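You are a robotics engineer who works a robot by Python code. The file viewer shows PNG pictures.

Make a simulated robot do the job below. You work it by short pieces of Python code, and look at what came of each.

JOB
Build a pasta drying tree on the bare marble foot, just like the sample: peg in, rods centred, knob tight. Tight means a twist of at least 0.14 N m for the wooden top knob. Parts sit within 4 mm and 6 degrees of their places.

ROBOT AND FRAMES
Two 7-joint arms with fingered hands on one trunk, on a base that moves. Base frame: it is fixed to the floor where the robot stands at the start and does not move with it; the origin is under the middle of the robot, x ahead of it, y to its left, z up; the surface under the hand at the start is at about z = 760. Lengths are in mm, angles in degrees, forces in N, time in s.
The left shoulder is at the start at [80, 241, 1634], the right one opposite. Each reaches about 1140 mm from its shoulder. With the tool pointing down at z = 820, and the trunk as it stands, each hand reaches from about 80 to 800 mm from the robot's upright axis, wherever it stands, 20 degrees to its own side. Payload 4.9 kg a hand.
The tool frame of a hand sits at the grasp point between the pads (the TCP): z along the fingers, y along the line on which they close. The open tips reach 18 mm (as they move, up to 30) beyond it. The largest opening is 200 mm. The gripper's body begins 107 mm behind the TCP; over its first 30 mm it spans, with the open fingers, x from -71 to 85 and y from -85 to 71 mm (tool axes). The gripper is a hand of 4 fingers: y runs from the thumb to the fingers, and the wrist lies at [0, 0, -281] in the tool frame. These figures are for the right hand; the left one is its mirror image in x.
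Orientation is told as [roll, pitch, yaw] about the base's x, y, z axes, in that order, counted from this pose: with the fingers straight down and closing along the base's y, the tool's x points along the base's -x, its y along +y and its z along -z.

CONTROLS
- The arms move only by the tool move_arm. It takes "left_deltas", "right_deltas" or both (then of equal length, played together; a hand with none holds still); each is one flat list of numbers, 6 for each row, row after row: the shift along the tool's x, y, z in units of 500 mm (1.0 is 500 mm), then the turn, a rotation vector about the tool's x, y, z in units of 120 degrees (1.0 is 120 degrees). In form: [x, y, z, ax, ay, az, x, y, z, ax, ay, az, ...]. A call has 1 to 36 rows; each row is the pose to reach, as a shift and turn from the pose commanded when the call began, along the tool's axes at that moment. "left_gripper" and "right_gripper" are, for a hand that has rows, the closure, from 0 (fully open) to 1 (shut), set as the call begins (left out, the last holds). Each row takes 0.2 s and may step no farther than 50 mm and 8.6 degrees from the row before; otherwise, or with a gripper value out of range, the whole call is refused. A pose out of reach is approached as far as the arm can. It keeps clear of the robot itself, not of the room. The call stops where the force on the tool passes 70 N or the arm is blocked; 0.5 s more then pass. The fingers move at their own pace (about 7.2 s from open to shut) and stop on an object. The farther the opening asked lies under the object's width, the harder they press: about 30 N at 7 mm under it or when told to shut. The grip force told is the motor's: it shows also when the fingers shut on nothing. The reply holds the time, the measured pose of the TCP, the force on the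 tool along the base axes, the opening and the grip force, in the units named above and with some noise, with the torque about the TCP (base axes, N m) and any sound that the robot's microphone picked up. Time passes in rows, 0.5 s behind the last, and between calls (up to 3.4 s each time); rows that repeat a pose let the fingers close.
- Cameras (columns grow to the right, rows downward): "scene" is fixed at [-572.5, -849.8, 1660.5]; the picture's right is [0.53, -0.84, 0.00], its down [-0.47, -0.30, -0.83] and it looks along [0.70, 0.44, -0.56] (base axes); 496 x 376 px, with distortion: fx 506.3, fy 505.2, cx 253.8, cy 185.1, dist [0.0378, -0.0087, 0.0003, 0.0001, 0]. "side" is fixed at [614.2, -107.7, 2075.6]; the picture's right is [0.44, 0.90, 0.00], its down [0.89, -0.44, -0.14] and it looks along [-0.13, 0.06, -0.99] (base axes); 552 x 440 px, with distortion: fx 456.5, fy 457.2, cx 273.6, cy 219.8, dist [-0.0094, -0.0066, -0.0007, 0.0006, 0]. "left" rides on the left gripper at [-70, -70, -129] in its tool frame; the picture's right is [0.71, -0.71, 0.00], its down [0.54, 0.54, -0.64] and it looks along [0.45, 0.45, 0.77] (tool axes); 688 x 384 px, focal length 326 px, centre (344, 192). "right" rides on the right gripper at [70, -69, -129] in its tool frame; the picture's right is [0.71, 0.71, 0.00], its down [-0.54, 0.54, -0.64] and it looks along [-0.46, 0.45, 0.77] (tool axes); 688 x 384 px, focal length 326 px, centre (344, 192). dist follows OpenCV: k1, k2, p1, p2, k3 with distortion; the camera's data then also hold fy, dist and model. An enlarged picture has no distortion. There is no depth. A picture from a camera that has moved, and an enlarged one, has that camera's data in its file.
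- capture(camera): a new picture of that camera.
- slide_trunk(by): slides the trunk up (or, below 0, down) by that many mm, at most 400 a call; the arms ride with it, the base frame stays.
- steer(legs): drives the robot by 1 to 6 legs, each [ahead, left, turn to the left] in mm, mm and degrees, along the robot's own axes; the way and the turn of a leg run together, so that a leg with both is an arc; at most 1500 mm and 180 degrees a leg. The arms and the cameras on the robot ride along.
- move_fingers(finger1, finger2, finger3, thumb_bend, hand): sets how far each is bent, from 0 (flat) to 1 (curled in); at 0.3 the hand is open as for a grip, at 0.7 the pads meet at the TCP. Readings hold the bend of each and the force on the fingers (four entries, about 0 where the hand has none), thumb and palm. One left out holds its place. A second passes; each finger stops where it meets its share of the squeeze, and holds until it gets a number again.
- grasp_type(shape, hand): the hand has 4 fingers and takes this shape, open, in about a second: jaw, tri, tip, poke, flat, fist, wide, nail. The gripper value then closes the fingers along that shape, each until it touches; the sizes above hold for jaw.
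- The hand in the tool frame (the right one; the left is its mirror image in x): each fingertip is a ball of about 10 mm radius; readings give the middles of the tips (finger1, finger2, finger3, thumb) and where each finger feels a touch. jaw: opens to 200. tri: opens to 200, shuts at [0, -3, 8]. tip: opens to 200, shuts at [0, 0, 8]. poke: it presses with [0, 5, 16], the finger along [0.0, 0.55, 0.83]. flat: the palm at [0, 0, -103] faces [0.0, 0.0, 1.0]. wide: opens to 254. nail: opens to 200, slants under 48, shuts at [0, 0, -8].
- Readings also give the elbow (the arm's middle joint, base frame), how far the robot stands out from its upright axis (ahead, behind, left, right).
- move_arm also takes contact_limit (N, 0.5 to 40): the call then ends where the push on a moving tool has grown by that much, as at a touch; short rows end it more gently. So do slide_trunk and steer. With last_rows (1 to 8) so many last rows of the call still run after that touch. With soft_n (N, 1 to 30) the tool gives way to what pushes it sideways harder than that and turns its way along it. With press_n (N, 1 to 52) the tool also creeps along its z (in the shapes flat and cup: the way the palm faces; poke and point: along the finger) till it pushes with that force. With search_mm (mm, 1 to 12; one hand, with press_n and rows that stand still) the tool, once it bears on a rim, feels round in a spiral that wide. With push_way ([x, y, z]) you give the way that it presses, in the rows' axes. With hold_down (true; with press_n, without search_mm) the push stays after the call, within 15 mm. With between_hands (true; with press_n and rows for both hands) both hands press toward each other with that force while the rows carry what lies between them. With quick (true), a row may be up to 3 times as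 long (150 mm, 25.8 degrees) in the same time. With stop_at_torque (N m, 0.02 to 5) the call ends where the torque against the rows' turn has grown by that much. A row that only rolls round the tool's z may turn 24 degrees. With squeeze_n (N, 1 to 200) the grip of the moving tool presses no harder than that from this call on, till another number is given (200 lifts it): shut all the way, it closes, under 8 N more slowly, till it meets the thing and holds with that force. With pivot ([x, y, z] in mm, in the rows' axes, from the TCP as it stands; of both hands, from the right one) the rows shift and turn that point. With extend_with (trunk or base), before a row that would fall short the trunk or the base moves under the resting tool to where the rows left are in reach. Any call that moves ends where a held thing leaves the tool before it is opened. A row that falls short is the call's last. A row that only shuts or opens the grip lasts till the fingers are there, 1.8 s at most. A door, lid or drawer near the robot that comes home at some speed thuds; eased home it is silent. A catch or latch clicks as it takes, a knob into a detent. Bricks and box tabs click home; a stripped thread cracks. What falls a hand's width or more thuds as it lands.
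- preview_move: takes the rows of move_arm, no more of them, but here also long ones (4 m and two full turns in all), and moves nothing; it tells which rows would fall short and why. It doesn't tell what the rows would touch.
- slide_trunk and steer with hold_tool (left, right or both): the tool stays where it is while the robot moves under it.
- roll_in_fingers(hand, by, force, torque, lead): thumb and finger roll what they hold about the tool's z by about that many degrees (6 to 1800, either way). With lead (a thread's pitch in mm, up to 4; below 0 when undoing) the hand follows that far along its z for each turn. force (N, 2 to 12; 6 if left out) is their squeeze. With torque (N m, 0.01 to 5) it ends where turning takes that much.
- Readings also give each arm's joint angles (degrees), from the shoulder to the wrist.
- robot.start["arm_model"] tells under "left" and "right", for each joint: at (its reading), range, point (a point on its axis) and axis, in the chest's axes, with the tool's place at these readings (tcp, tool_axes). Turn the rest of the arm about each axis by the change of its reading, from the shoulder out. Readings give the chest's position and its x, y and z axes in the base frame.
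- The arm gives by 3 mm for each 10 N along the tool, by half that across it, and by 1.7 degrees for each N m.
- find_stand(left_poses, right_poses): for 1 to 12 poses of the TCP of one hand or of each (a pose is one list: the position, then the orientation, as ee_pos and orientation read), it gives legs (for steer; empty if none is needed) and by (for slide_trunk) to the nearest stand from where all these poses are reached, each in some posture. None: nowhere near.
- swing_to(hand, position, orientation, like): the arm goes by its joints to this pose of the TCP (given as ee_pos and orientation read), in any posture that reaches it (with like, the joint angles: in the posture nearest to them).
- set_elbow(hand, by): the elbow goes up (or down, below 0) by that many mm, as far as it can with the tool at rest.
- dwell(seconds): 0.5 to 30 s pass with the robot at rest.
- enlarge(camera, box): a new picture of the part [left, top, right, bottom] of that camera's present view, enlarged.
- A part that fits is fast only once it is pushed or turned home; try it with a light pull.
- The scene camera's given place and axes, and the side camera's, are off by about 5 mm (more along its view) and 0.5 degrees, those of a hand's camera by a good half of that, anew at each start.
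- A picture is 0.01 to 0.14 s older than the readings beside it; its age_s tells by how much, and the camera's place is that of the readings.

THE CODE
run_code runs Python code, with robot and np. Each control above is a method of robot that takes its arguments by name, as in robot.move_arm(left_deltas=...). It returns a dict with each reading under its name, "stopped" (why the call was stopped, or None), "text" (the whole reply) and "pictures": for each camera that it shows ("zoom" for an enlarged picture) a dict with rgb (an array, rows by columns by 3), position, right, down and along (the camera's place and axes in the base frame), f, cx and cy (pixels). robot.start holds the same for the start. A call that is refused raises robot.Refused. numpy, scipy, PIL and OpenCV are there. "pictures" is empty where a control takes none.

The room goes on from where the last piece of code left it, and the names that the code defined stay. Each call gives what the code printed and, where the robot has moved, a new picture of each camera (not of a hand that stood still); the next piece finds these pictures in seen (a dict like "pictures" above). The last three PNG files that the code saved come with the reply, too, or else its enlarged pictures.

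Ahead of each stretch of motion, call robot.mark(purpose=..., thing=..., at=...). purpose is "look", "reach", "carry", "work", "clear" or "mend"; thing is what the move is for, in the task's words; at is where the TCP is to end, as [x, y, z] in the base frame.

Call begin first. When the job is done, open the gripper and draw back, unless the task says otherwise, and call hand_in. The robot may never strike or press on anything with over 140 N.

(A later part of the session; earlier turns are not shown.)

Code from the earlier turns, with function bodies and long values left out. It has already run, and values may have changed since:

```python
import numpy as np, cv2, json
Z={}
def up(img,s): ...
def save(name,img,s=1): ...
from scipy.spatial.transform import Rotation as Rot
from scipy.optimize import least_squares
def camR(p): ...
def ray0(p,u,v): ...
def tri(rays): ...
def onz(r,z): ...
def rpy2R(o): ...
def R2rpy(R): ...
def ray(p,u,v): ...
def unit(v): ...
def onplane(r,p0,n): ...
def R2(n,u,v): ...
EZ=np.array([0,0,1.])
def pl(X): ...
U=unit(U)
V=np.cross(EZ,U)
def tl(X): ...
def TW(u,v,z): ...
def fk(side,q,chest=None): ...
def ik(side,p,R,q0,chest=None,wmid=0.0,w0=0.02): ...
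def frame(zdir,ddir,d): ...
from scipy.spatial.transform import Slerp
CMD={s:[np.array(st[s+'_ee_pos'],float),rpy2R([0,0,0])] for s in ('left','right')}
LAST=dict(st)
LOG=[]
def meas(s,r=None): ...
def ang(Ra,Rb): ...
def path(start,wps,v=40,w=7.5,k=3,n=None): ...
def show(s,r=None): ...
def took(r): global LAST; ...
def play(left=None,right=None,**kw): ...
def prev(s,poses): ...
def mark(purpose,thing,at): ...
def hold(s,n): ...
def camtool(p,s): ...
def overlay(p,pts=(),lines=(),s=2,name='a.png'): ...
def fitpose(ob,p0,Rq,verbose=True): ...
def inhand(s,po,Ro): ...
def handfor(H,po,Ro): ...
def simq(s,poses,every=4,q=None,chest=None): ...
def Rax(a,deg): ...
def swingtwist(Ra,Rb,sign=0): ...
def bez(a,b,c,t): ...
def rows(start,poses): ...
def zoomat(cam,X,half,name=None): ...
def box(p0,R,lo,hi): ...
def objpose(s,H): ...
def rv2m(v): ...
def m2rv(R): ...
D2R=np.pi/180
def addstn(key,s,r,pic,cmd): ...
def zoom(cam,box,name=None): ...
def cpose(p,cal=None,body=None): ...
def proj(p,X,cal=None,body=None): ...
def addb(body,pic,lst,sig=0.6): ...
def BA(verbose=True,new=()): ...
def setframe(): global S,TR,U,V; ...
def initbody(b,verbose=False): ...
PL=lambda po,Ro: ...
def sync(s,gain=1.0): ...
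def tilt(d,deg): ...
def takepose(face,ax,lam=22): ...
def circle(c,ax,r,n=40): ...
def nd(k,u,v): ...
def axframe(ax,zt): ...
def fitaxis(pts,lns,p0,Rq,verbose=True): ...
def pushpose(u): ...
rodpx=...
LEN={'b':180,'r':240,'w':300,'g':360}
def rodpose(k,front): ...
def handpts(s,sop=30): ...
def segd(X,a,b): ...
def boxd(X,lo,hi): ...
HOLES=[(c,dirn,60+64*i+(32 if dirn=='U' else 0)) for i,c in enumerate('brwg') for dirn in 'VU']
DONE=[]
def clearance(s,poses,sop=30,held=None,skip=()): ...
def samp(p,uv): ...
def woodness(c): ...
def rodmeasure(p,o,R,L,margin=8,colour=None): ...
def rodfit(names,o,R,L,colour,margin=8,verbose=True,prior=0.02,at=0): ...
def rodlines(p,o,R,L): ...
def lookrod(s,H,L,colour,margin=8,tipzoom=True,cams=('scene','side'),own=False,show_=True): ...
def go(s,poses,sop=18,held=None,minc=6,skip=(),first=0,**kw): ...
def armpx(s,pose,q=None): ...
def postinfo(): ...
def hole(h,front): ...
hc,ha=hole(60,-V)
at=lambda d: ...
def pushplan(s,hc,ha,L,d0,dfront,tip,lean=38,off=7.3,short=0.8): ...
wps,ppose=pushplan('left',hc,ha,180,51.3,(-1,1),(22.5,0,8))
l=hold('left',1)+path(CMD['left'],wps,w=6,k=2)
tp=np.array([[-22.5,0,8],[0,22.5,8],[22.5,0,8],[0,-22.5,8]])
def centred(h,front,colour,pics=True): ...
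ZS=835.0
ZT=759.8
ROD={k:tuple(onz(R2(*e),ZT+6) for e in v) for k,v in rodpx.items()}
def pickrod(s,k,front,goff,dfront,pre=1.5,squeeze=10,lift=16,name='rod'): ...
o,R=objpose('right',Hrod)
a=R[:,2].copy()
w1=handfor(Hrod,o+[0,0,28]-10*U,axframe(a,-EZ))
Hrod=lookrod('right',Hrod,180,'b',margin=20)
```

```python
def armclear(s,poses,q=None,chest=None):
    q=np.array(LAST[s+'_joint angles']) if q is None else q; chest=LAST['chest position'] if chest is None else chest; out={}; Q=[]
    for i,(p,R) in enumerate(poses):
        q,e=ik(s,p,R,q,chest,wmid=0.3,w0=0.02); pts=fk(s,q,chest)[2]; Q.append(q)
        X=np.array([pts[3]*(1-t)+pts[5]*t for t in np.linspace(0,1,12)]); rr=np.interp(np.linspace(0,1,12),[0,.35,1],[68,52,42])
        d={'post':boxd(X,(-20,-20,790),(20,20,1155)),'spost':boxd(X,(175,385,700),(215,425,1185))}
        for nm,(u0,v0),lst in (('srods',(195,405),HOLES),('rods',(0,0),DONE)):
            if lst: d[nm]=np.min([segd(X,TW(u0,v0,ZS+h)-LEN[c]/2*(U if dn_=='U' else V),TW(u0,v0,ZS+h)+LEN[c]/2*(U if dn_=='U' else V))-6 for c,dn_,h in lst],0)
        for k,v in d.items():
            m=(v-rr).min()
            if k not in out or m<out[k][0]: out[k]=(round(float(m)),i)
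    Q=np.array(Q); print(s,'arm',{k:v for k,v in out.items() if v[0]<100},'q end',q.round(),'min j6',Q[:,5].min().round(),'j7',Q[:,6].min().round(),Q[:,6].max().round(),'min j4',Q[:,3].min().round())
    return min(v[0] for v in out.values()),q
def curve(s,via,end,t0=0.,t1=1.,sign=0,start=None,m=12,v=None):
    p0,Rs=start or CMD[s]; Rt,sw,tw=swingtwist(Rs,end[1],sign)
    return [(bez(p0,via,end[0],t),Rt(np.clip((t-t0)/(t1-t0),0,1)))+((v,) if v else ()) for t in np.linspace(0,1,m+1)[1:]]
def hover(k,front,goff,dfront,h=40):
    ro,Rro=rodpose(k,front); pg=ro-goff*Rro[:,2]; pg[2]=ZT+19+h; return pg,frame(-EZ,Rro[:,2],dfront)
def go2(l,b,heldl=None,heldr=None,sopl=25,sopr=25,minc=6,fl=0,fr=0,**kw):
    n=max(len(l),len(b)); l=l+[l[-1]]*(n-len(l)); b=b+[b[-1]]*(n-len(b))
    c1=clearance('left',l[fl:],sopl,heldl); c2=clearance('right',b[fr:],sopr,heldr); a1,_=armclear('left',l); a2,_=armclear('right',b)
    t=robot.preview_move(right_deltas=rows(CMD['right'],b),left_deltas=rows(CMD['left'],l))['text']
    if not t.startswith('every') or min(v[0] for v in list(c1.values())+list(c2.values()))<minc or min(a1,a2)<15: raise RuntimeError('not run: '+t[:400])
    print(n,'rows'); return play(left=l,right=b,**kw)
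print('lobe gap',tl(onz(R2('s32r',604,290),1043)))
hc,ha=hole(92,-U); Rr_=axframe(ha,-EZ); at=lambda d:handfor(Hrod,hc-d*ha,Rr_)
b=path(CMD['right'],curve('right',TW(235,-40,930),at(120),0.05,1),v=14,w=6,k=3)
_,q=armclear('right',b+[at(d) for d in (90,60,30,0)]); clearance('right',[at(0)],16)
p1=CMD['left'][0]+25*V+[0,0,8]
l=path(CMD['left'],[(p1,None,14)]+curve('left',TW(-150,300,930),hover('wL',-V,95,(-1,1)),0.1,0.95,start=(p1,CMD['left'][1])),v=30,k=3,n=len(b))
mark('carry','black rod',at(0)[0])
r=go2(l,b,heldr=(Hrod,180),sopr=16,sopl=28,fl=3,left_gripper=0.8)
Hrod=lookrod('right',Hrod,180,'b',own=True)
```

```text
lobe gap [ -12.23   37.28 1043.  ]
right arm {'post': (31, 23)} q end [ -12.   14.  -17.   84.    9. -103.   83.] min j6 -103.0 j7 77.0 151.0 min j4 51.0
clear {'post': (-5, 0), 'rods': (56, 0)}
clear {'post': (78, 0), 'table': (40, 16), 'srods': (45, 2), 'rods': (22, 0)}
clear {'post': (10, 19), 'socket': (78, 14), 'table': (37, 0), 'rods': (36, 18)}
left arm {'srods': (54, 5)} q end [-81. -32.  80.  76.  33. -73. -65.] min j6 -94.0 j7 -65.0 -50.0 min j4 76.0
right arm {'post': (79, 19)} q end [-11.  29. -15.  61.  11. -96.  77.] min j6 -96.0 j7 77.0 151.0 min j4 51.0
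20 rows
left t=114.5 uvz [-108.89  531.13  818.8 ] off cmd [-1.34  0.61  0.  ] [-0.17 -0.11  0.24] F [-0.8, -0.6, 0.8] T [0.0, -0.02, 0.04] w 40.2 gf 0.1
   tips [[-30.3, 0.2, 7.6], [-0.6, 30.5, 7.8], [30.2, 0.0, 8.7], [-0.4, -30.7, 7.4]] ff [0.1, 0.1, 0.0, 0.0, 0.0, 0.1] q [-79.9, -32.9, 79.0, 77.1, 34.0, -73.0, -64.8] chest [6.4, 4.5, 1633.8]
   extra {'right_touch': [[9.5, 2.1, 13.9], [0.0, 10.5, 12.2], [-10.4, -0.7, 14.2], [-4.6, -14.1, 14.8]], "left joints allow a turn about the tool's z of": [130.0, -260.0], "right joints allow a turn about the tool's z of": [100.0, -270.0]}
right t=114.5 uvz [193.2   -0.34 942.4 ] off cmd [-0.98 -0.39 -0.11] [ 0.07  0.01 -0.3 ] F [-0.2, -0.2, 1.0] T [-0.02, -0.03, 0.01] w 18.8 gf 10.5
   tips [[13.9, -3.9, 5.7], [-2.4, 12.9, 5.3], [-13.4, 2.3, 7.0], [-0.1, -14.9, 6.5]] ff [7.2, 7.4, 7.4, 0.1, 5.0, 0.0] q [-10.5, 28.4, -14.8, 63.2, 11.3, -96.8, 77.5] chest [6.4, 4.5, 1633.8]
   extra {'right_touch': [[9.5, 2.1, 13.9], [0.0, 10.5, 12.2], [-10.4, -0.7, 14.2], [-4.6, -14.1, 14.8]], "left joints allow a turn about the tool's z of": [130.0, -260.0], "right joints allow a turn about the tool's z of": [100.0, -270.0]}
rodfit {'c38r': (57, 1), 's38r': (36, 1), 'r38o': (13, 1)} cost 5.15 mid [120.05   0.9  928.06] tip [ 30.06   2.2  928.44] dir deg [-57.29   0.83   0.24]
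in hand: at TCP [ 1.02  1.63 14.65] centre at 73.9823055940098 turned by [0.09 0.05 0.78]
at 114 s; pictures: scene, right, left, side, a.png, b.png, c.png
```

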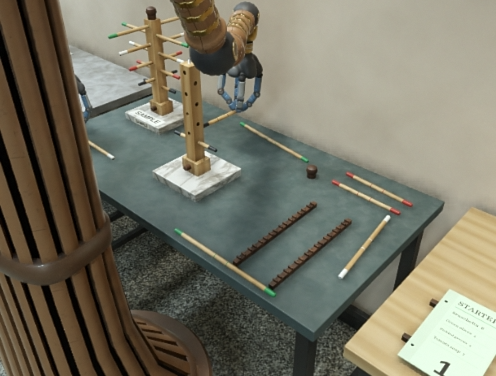

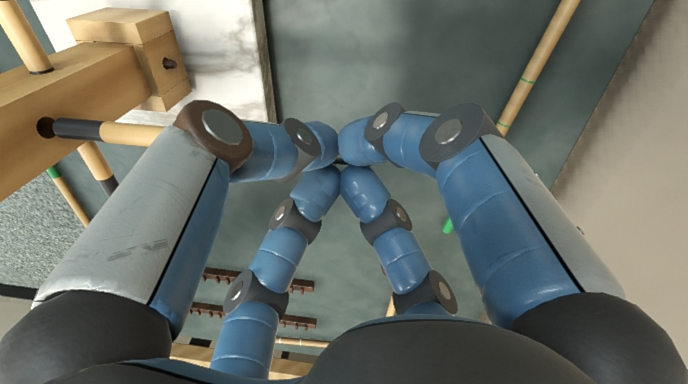

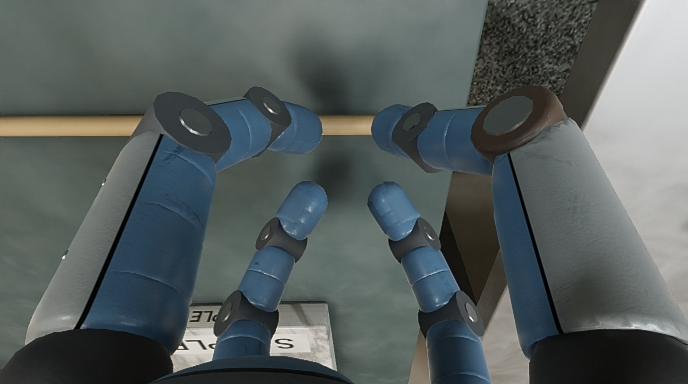

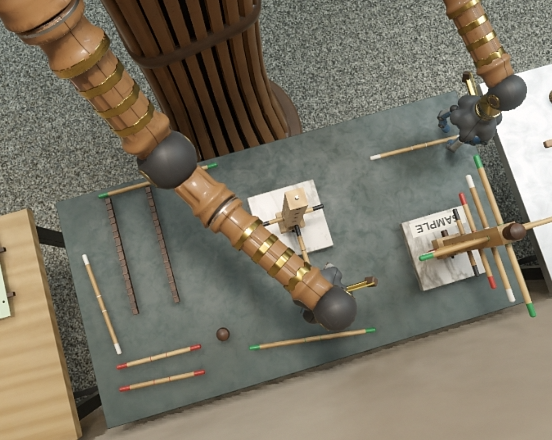

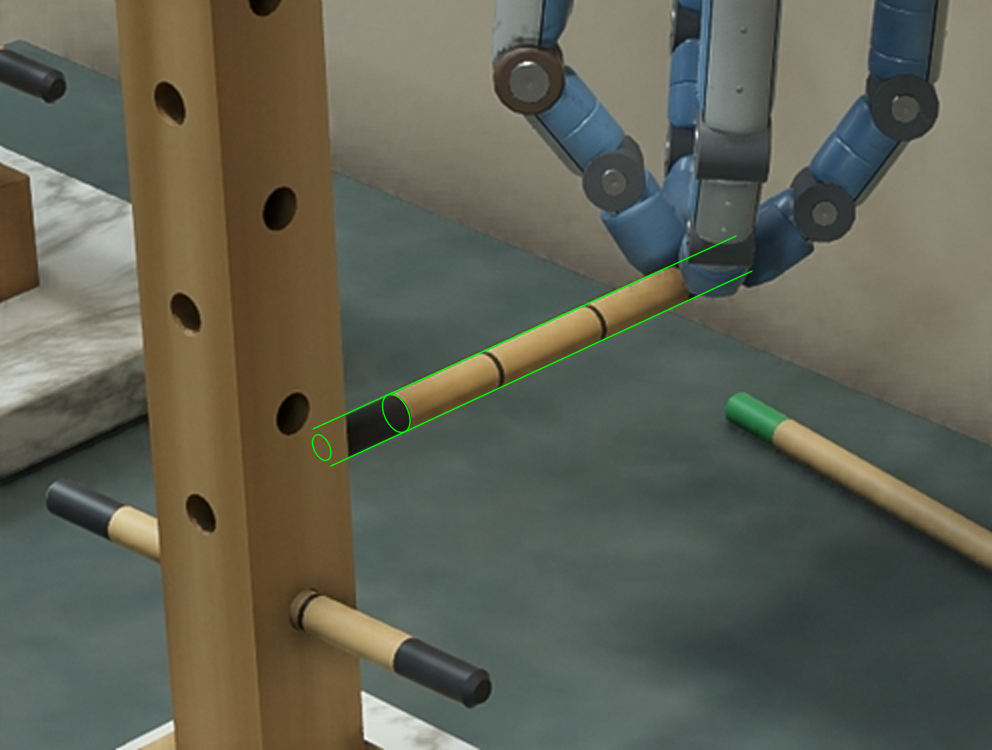

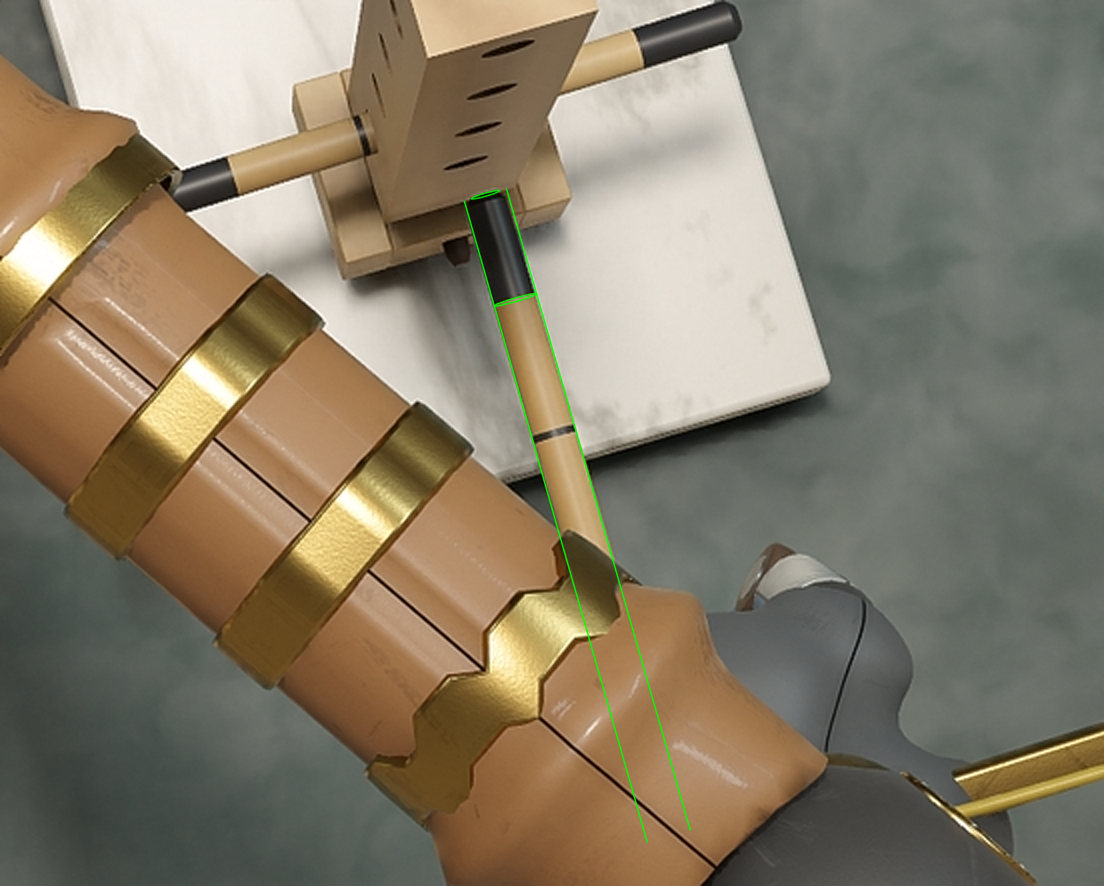

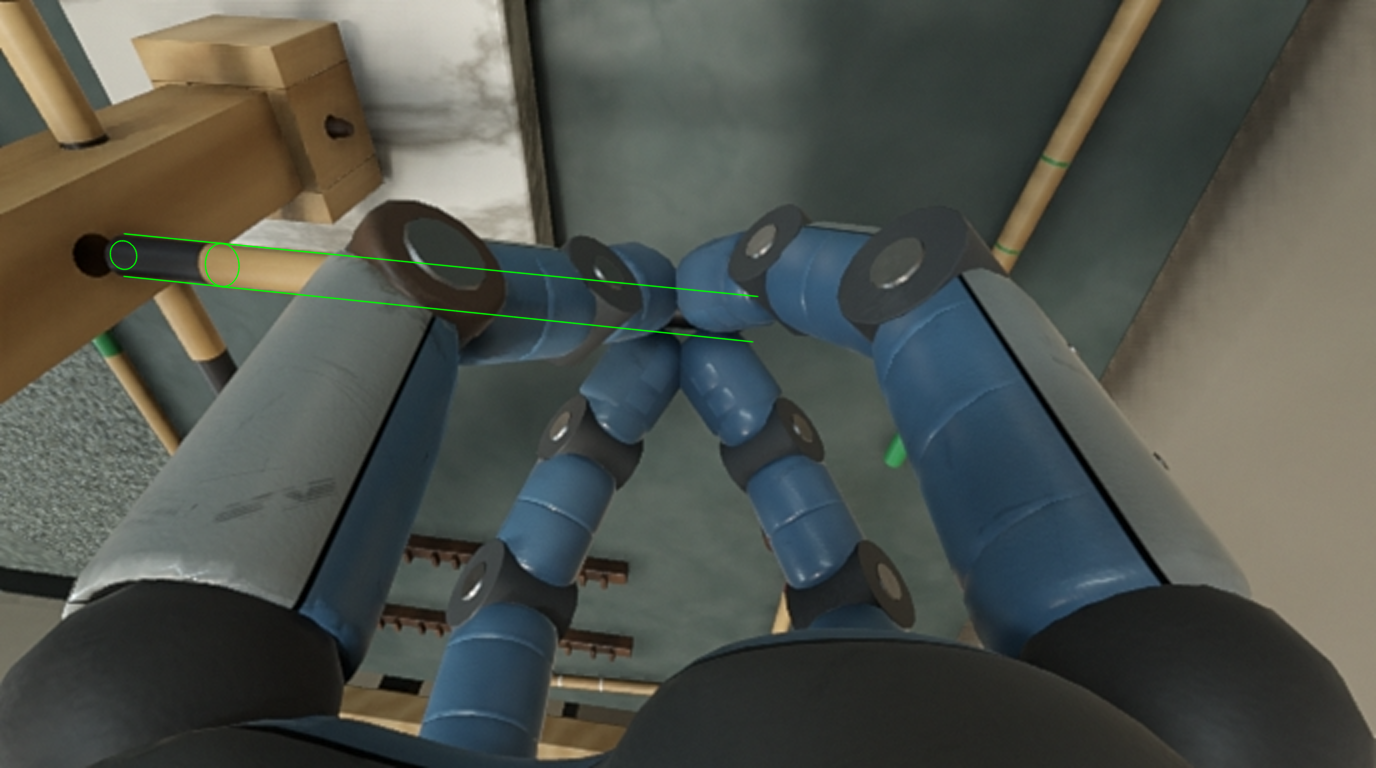

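```python
Hrod=lookrod('right',Hrod,180,'b',show_=False)
l=path(CMD['right'],[(*at(114),3),(*at(14),4.8)],w=1,k=1.5)
mark('work','black rod',at(0)[0])
r=go('right',l,sop=16,minc=4,contact_limit=4)
Hrod=lookrod('right',Hrod,180,'b')
pts=fk('right',r['right_joint angles'],r['chest position'])[2]; print('forearm axis to stud',segd(TW(0,0,1154)[None],pts[3],pts[5]),'to corner',segd(TW(20,-20,1140)[None],pts[3],pts[5]))
p=zoomat('scene',TW(40,0,1070),130,'c39h'); overlay(p,name='c.png')
```

```text
rodfit {'c38r': (57, 2), 's38r': (35, 1)} cost 5.97 mid [119.56   1.23 927.79] tip [ 29.57   1.5  928.94] dir deg [-57.29   0.17   0.73]
in hand: at TCP [ 1.87  0.82 15.57] centre at 74.33937307034036 turned by [ 0.3  -0.39 -0.65]
clear {'post': (8, 24), 'rods': (67, 24)}
right t=119.8 uvz [ 85.24  -1.41 942.  ] off cmd [-3.18 -0.18 -0.46] [-0.13  0.07 -0.18] F [0.1, -0.3, -0.2] T [-0.01, -0.03, 0.04] w 18.8 gf 9.9
   tips [[13.9, -3.9, 5.7], [-2.4, 12.9, 5.3], [-13.4, 2.3, 7.0], [-0.1, -14.9, 6.5]] ff [7.2, 7.4, 7.4, 0.0, 5.0, 0.0] q [-11.9, 14.7, -16.0, 83.1, 8.5, -102.6, 82.0] chest [4.7, 3.0, 1633.3]
   extra {'right_touch': [[9.9, 1.1, 13.3], [0.1, 9.9, 12.8], [-11.0, -0.3, 14.6], [-4.9, -14.6, 15.2]], "right joints allow a turn about the tool's z of": [90.0, -290.0]}
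rodfit {'c39r': (28, 2), 's39r': (0, 0)} cost 0.6 mid [ 10.28  -1.9  927.82] tip [-79.7   -3.26 928.65] dir deg [-57.29  -0.86   0.53]
in hand: at TCP [ 1.18  1.3  15.25] centre at 77.93546216722797 turned by [ 0.15 -0.29 -0.91]
forearm axis to stud [95.32] to corner [89.63]
at 120 s; pictures: scene, right, side, a.png, b.png, c.png
```

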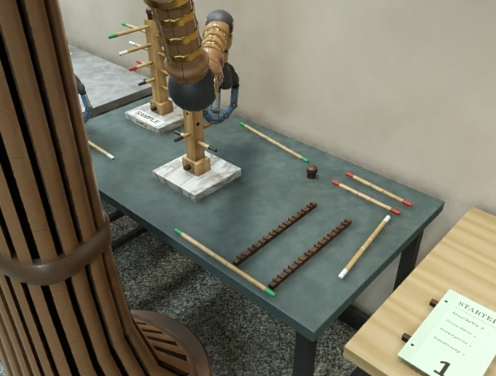

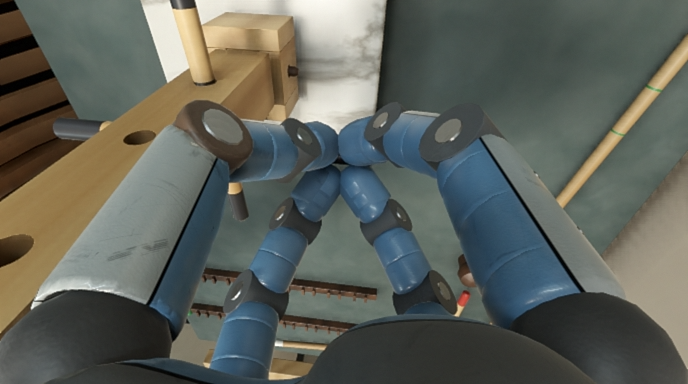

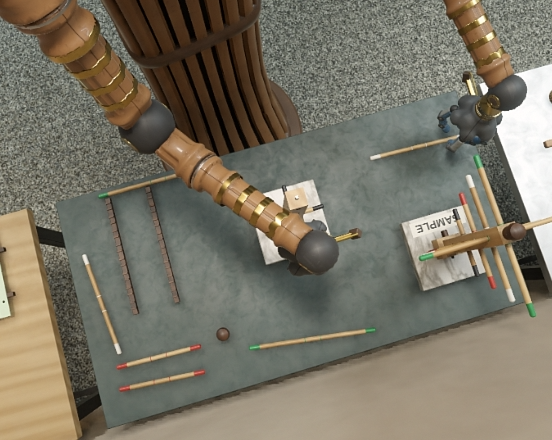

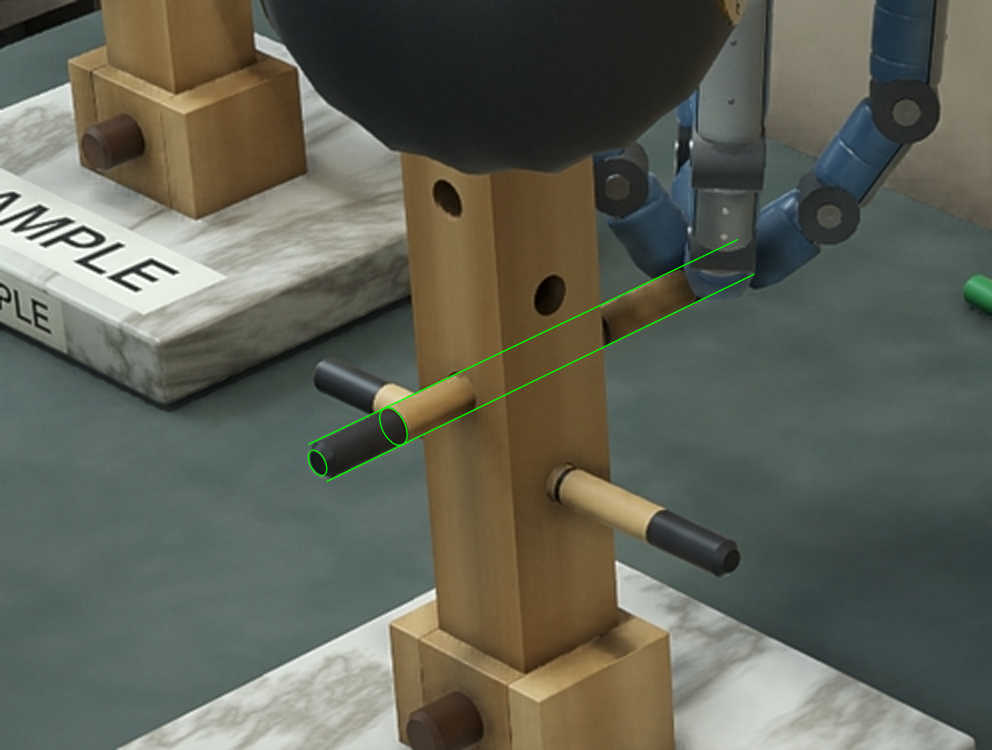

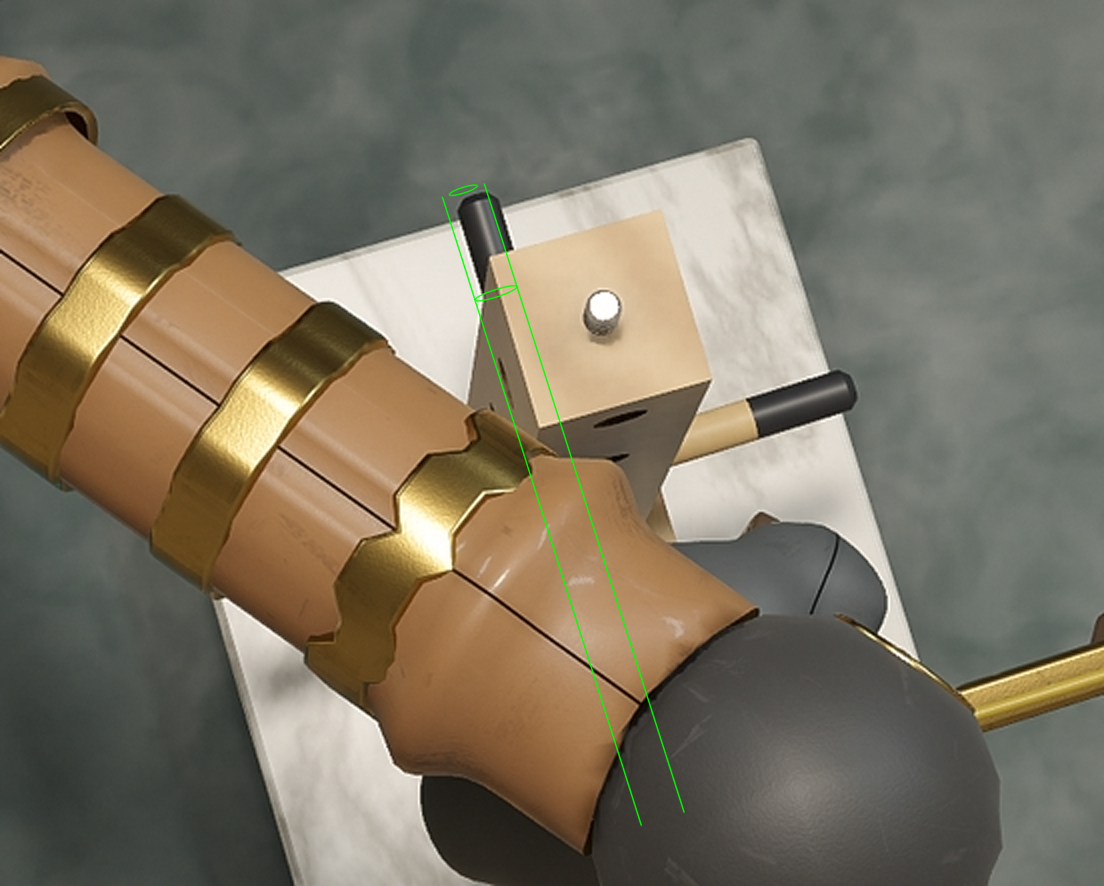

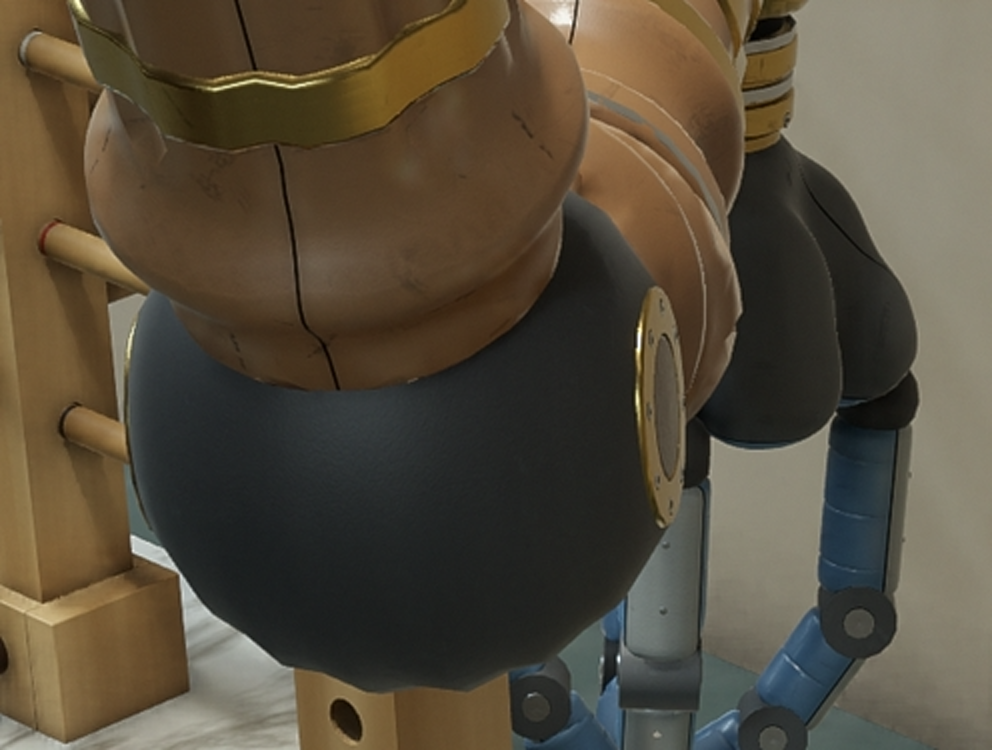

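```python
def axial(h,front,colour,guess=0,pics=1,names=None):
    """how far the rod's middle is past the post's middle, with its axis held to the hole"""
    hc,ha=hole(h,front); L=LEN[colour]; n=str(len(LOG)); R0_=axframe(ha,-EZ)
    if names is None:
        names=[]
        for cam in ('scene','side'):
            nm={'scene':'c','side':'s'}[cam]+n+'m'; zoomat(cam,hc+guess*ha,L/2+35,nm); names.append(nm)
    x=np.array([0,0,guess,0,0.])
    def pose(x): R=rv2m(R0_@np.array([x[3],x[4],0])*D2R)@R0_; return hc+R0_@[x[0],x[1],0]+x[2]*R[:,2],R
    for mg in (8,3):
        M={nm:rodmeasure(Z[nm],*pose(x),L,mg,colour) for nm in names}
        def f(x):
            c,R=pose(x); a=R[:,2]; res=[x[[0,1]]/.3,x[3:]/.8,[(x[2]-guess)*.01]]
            for nm,(lns,marks) in M.items():
                if not lns: continue
                co,cR=cpose(Z[nm]); nn=unit(np.cross(a,c-co)); uv=np.array(lns); fd=unit((c-co)-((c-co)@a)*a)
                d=np.c_[(uv[:,0]-Z[nm]['cx'])/Z[nm]['f'],(uv[:,1]-Z[nm]['cy'])/Z[nm]['f'],np.ones(len(uv))]@cR.T
                res.append((d@nn)/(d@fd)*((c-co)@fd)*4*np.sqrt(4/max(len(uv),20)))
                for s0,m in marks: dd=ray(Z[nm],*m)[1]; X=co+dd*((c-co)@fd)/(dd@fd); res.append([((X-c)@a-s0)*3])
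            return np.concatenate(res)
        s=least_squares(f,x,loss='soft_l1'); x=s.x
    nm_=sum(len(b) for a,b in M.values())
    print(colour,h,'past the middle by',round(x[2],2),'tilt',x[3:],{k:(len(a),len(b)) for k,(a,b) in M.items()},'cost',round(s.cost,1))
    for nm,fn in list(zip(names,('a.png','b.png')))[:pics]: overlay(Z[nm],[],[circle(hc+ha*s_,ha,r_) for s_,r_ in ((L/2,4),(-L/2,4),(L/2-30,6),(30-L/2,6))],name=fn)
    return x[2] if nm_ else None
e=axial(92,-U,'b',-12,0)
print(tl(onz(R2('s39r',479,196),927)))
if e is not None and -15<e<-10:
    r=play(right=path(CMD['right'],[(CMD['right'][0]-e*ha,None)],v=4,k=1.5),contact_limit=4)
    e=axial(92,-U,'b',0,2)
```

```text
b 92 past the middle by -6.18 tilt [ 0.65 -1.38] {'c39m': (28, 2), 's39m': (6, 0)} cost 40.5
[-77.3    0.56 927.  ]
at 120 s; pictures: 232_zoom.png, 233_zoom.png
```

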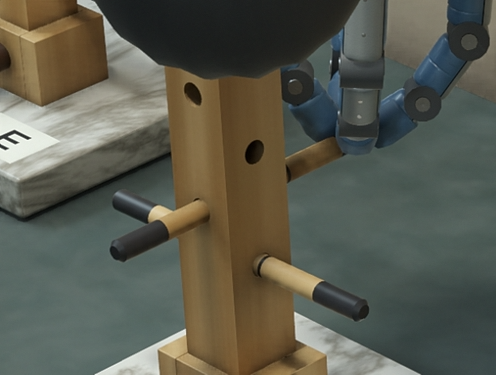

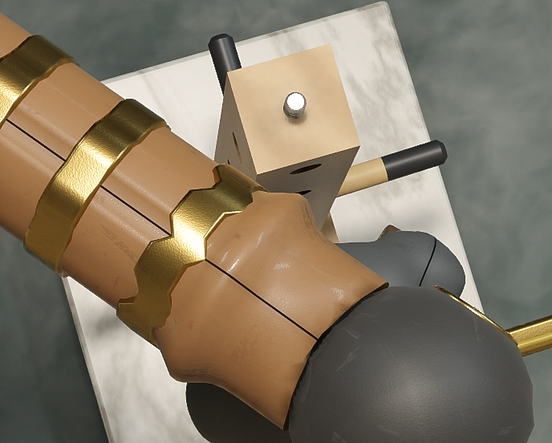

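```python
print(tl(onplane(R2('c39r',318,462),hc,V)))
r=play(right=path(CMD['right'],[(CMD['right'][0]+12.6*ha,None)],v=4,k=1.5),contact_limit=4)
def tipview(h,front,colour,ends=(1,),half=60):
    hc,ha=hole(h,front); L=LEN[colour]; ims=[]
    for e in ends:
        row=[]
        for cam in ('scene','side'):
            X=hc+e*ha*(L/2-15); p=zoomat(cam,X,50); u,v=proj(p,X); img=up(p['rgb'],4).copy()
            for s_,r_ in ((L/2,4),(L/2-30,6)): cv2.polylines(img,[np.int32(np.round((proj(p,circle(hc+e*ha*s_,ha,r_))*4-.5)*8))],False,(255,0,255),1,cv2.LINE_AA,3)
            img=np.pad(img,((200,200),(200,200),(0,0))); u,v=int(u*4)+200,int(v*4)+200; row.append(img[v-170:v+170,u-200:u+200])
        ims.append(np.hstack(row))
    return np.vstack(ims)
save('a.png',tipview(92,-U,'b'))
```

```text
[-76.81   0.17 926.47]
right t=121.1 uvz [ 74.59  -1.4  941.8 ] off cmd [-1.27 -0.51 -0.71] [-0.13  0.07 -0.18] F [0.7, 1.3, -0.2] T [0.02, 0.01, 0.02] w 18.8 gf 9.8
   tips [[13.9, -3.9, 5.7], [-2.4, 12.9, 5.3], [-13.4, 2.3, 7.0], [-0.1, -14.9, 6.5]] ff [7.1, 7.4, 7.5, 0.0, 4.9, 0.0] q [-12.2, 13.4, -16.1, 84.8, 8.3, -103.0, 82.6] chest [4.6, 3.0, 1633.3]
   extra {'right_touch': [[9.8, 2.2, 14.4], [0.4, 10.4, 11.6], [-10.9, -1.0, 13.6], [-3.7, -14.3, 14.8]], "right joints allow a turn about the tool's z of": [90.0, -300.0]}
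at 121 s; pictures: scene, right, side, a.png
```

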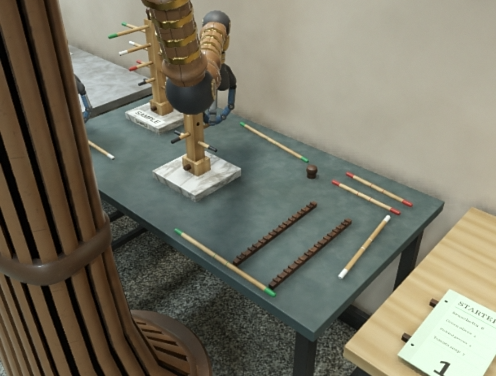

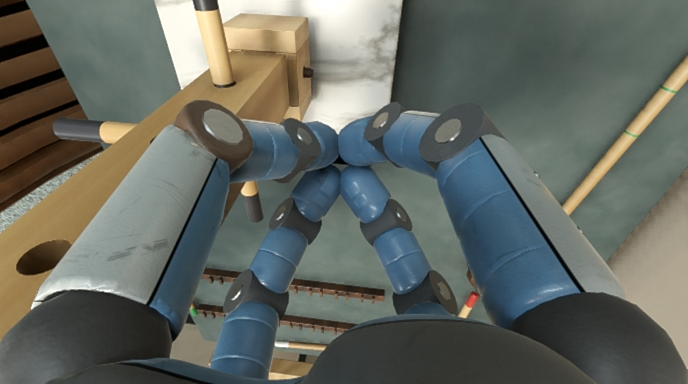

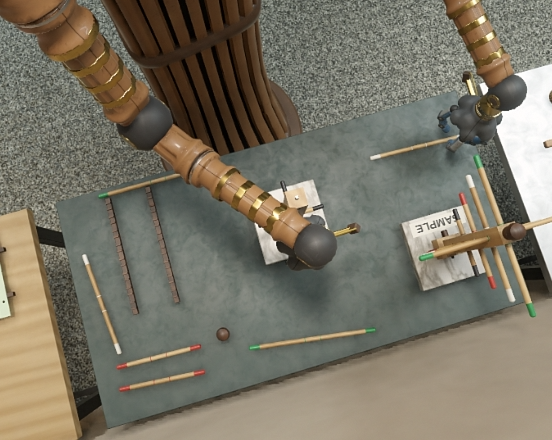

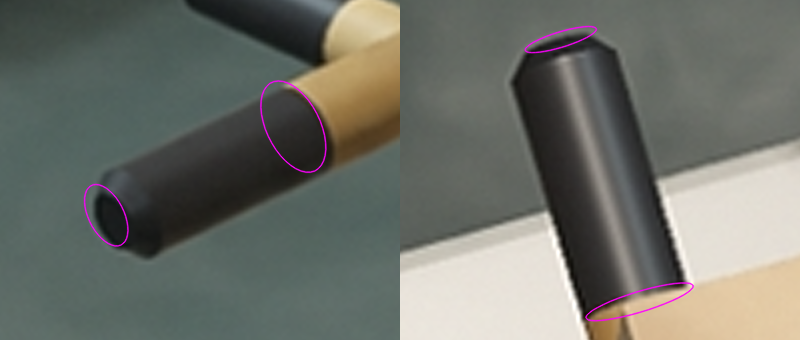

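```python
def nominalH(dfront,goff,droop):
    d=unit([*dfront,0]); a=d*np.cos(droop*D2R)+EZ*np.sin(droop*D2R); return np.array([0,0,15.5])+goff*a,axframe(a,EZ)
def tryplan(s,k,front0,goff,dfront,h,front,roll=0,droop=8,sign=0,sign0=0,q=None,chest=None):
    L=LEN[k[0]]; hv=hover(k,front0,goff,dfront,0); H=nominalH(dfront,goff,droop); hc,ha=hole(h,front); Rr=Rax(ha,roll)@axframe(ha,-EZ)
    at=lambda d:handfor(H,hc-d*ha,Rr)
    _,q=armclear(s,[x[:2] for x in curve(s,(CMD[s][0]+hv[0])/2+[0,0,50],hv,m=6,sign=sign0)],q=q,chest=chest)
    e=at(L/2+30)
    armclear(s,[x[:2] for x in curve(s,(hv[0]+e[0])/2+[0,0,50],e,start=hv,m=8,sign=sign)]+[at(d) for d in np.linspace(L/2,0,4)],q,chest)
    clearance(s,[at(d) for d in np.linspace(L/2+30,0,6)],16)
tryplan('right','r1',V,94,(-1,-1),124,V)
r=play(right=hold('right',1),right_gripper=0.83) if not mark('clear','black rod',CMD['right'][0]-50*ha) else None
p1=CMD['right'][0]-22*ha+[0,0,14]
b=path(CMD['right'],[(p1,None,10)]+curve('right',TW(270,-60,960),hover('r1',V,94,(-1,-1)),0.1,0.95,start=(p1,CMD['right'][1])),v=32,k=3)
DONE.append(('b','U',92))
armclear('right',b)
mark('reach','red rod',hover('r1',V,94,(-1,-1),0)[0])
r=go('right',b,sop=27,first=3)
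axial(92,-U,'b',0,0); axial(60,-V,'b',0,0)
ro,Rro=rodpose('r1',V); p=zoom('right',[100,20,560,277]); overlay(p,[],rodlines(p,ro,Rro,240),s=1)
```

```text
right arm {'post': (82, 0)} q end [ 29.  43.  14.  11. -11. -54. 114.] min j6 -102.0 j7 86.0 114.0 min j4 11.0
right arm {} q end [-16.  52.  24.   2. -14. -82. 154.] min j6 -85.0 j7 116.0 154.0 min j4 2.0
clear {'post': (18, 5), 'rods': (56, 5)}
right t=122.3 uvz [ 74.98  -1.33 942.  ] off cmd [-0.87 -0.51 -0.51] [-0.13  0.07 -0.18] F [-1.3, 0.5, 0.0] T [0.03, -0.01, 0.03] w 33.6 gf 0.1
   tips [[27.2, 0.3, 7.7], [-0.2, 26.9, 8.7], [-26.6, 0.3, 8.5], [0.1, -27.2, 8.8]] ff [0.0, 0.0, 0.1, 0.0, 0.0, 0.1] q [-12.2, 13.4, -16.1, 84.8, 8.3, -103.1, 82.5] chest [4.7, 3.0, 1633.3]
   extra {'left_mean force': [-0.08, 0.07, 0.01], 'right_mean force': [0.06, 0.14, 0.04], "right joints allow a turn about the tool's z of": [90.0, -300.0]}
right arm {'post': (32, 0)} q end [ 27.  34.  11.  36.  -6. -69. 113.] min j6 -104.0 j7 81.0 116.0 min j4 36.0
clear {'post': (21, 0), 'table': (40, 22), 'rods': (8, 1)}
right t=128.7 uvz [ 253.57 -552.75  819.2 ] off cmd [-3.39 -0.38  0.4 ] [-0.42  0.09  0.24] F [0.0, -0.5, -0.8] T [0.01, -0.02, 0.01] w 33.3 gf 0.1
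   tips [[27.2, 0.3, 7.7], [-0.2, 26.9, 8.7], [-26.6, 0.3, 8.5], [0.1, -27.2, 8.8]] ff [0.0, 0.0, 0.0, 0.0, 0.1, 0.0] q [26.7, 30.9, 9.1, 40.9, -5.2, -71.3, 113.9] chest [5.5, 1.0, 1633.3]
   extra {"right joints allow a turn about the tool's z of": [60.0, -300.0]}
b 92 past the middle by -3.04 tilt [-0.04  0.24] {'c42m': (28, 2), 's42m': (20, 1)} cost 2.8
b 60 past the middle by 2.04 tilt [ 0.3  -1.48] {'c42m': (21, 2), 's42m': (26, 2)} cost 7.4
at 129 s; pictures: scene, right, side, a.png
```

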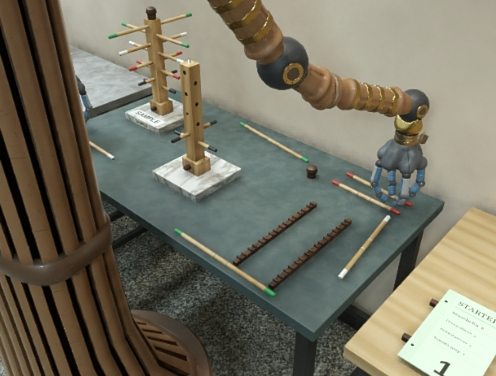

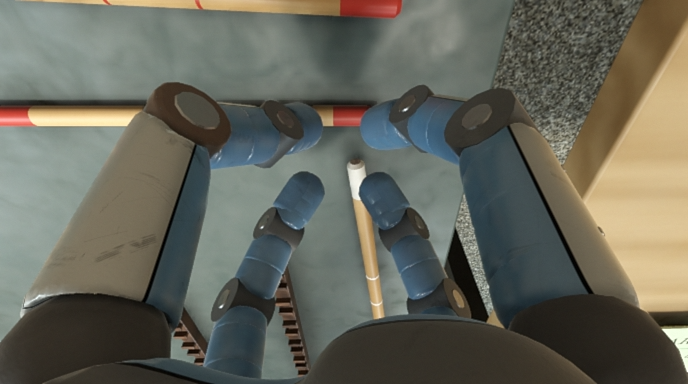

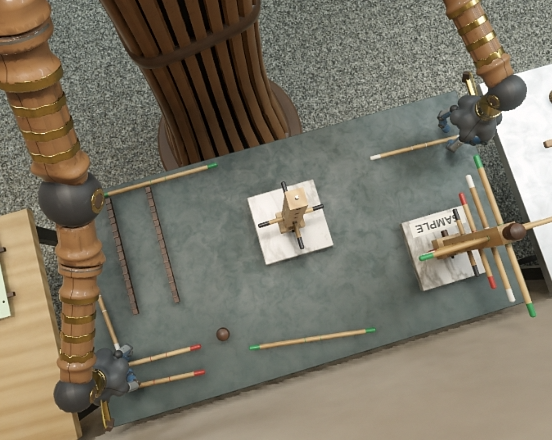

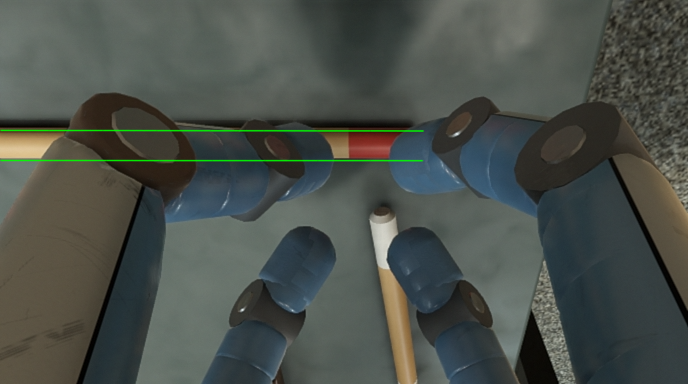

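```python
def liftrod(s,H,dfront,droop=8,up_=40,shift=(0,0,0)):
    o,R=objpose(s,H); a=R[:,2].copy(); a[2]=0; goff=H[0]@H[1][:,2]
    H2=nominalH(dfront,goff+(3 if droop>0 else -3),droop)
    w1=handfor(H2,o+[0,0,up_]+np.array(shift,float),axframe(a,-EZ))
    r=play(**{s:path(CMD[s],[(CMD[s][0]+[0,0,6],None,5),w1],v=10,w=3,k=2)})
    return H2
prev('right',[hover('r1',V,94,(-1,-1),-4)])
Hrod=pickrod('right','r1',V,94,(-1,-1),name='red rod')
mark('carry','red rod',TW(0,-97,974))
Hrod=liftrod('right',Hrod,(-1,-1),9,40,-8*U+5*V)
Hrod=lookrod('right',Hrod,240,'r',margin=22)
```

```text
every row is in reach
right fingertips at the last pose, as now bent (base frame): [[652.0, -593.0, 767.0], [615.0, -585.0, 767.0], [623.0, -547.0, 767.0], [660.0, -555.0, 767.0]]
right t=130.7 uvz [ 259.94 -551.46  779.3 ] off cmd [ 3.11 -0.18  1.3 ] [-0.03 -0.14  0.04] F [-0.5, -1.1, 3.3] T [0.0, 0.07, -0.04] w 26.5 gf 0.0
   tips [[23.0, 0.4, 7.9], [0.4, 22.2, 7.0], [-21.4, -0.2, 8.2], [-1.3, -23.1, 8.0]] ff [1.3, 1.0, 1.2, 0.0, 0.1, 0.0] q [29.2, 43.2, 10.4, 11.4, -8.6, -54.1, 115.0] chest [5.2, 1.2, 1633.3]
   extra {'right_touch': [[21.2, 0.7, 19.4], [-1.7, 20.3, 19.4], [-20.1, 3.2, 18.9], None], "right joints allow a turn about the tool's z of": [0.0, 0.0]}
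right t=132.3 uvz [ 259.53 -551.43  779.  ] off cmd [ 2.71 -0.08  1.  ] [-0.03 -0.14  0.04] F [0.6, 0.3, 4.6] T [0.02, 0.0, -0.04] w 17.2 gf 5.7
   tips [[15.5, -0.6, 7.0], [-1.2, 15.6, 7.1], [-15.9, 1.0, 7.2], [-0.2, -16.8, 7.0]] ff [3.6, 3.7, 4.3, 0.0, 4.6, 0.1] q [29.2, 43.0, 10.5, 11.6, -8.5, -54.3, 114.9] chest [5.3, 1.3, 1633.3]
   extra {'left_mean force': [0.08, 0.03, 0.19], 'right_mean force': [0.3, -0.13, 3.76], 'right_touch': [[10.6, 4.0, 10.2], [4.1, 10.5, 9.6], [-10.5, -4.0, 9.1], [-5.5, -12.1, 9.5]], "right joints allow a turn about the tool's z of": [60.0, -290.0]}
   (resynced)
depth at pick 13.182114699143995
STOPPED: stopped in row 7 (right hand): the held thing left the tool; the commanded pose is now the measured one
right t=134.2 uvz [ 245.47 -551.09  819.9 ] off cmd [-3.03  1.19 -1.23] [-0.31  0.02 -0.3 ] F [0.5, 0.9, 0.1] T [-0.02, 0.01, -0.02] w 15.9 gf 10.3
   tips [[13.2, -2.0, 6.3], [-1.5, 13.5, 6.1], [-11.5, 0.0, 4.0], [0.6, -12.3, 4.2]] ff [8.2, 9.8, 0.0, 0.1, 0.0, 0.0] q [27.6, 33.2, 17.3, 37.4, -1.7, -73.5, 105.9] chest [5.5, 0.9, 1633.2]
   extra {'right_touch': [[9.8, 0.4, 12.5], [-0.4, 9.9, 12.1], None, None], "right joints allow a turn about the tool's z of": [70.0, -290.0], 'stopped in row 7 (right hand)': 'the held thing left the tool; the commanded pose is now the measured one'}
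   (resynced)
rodfit {'c45r': (47, 1), 's45r': (83, 1)} cost 0.27 mid [ 252.55 -455.45  785.54] tip [ 260.95 -337.53  764.94] dir deg [ 4.01 56.3  -9.83]
in hand: at TCP [ 4.1   3.87 16.46] centre at 100.37602397442856 turned by [-6.74  7.16  1.87]
at 135 s; pictures: scene, right, side, a.png, b.png
```

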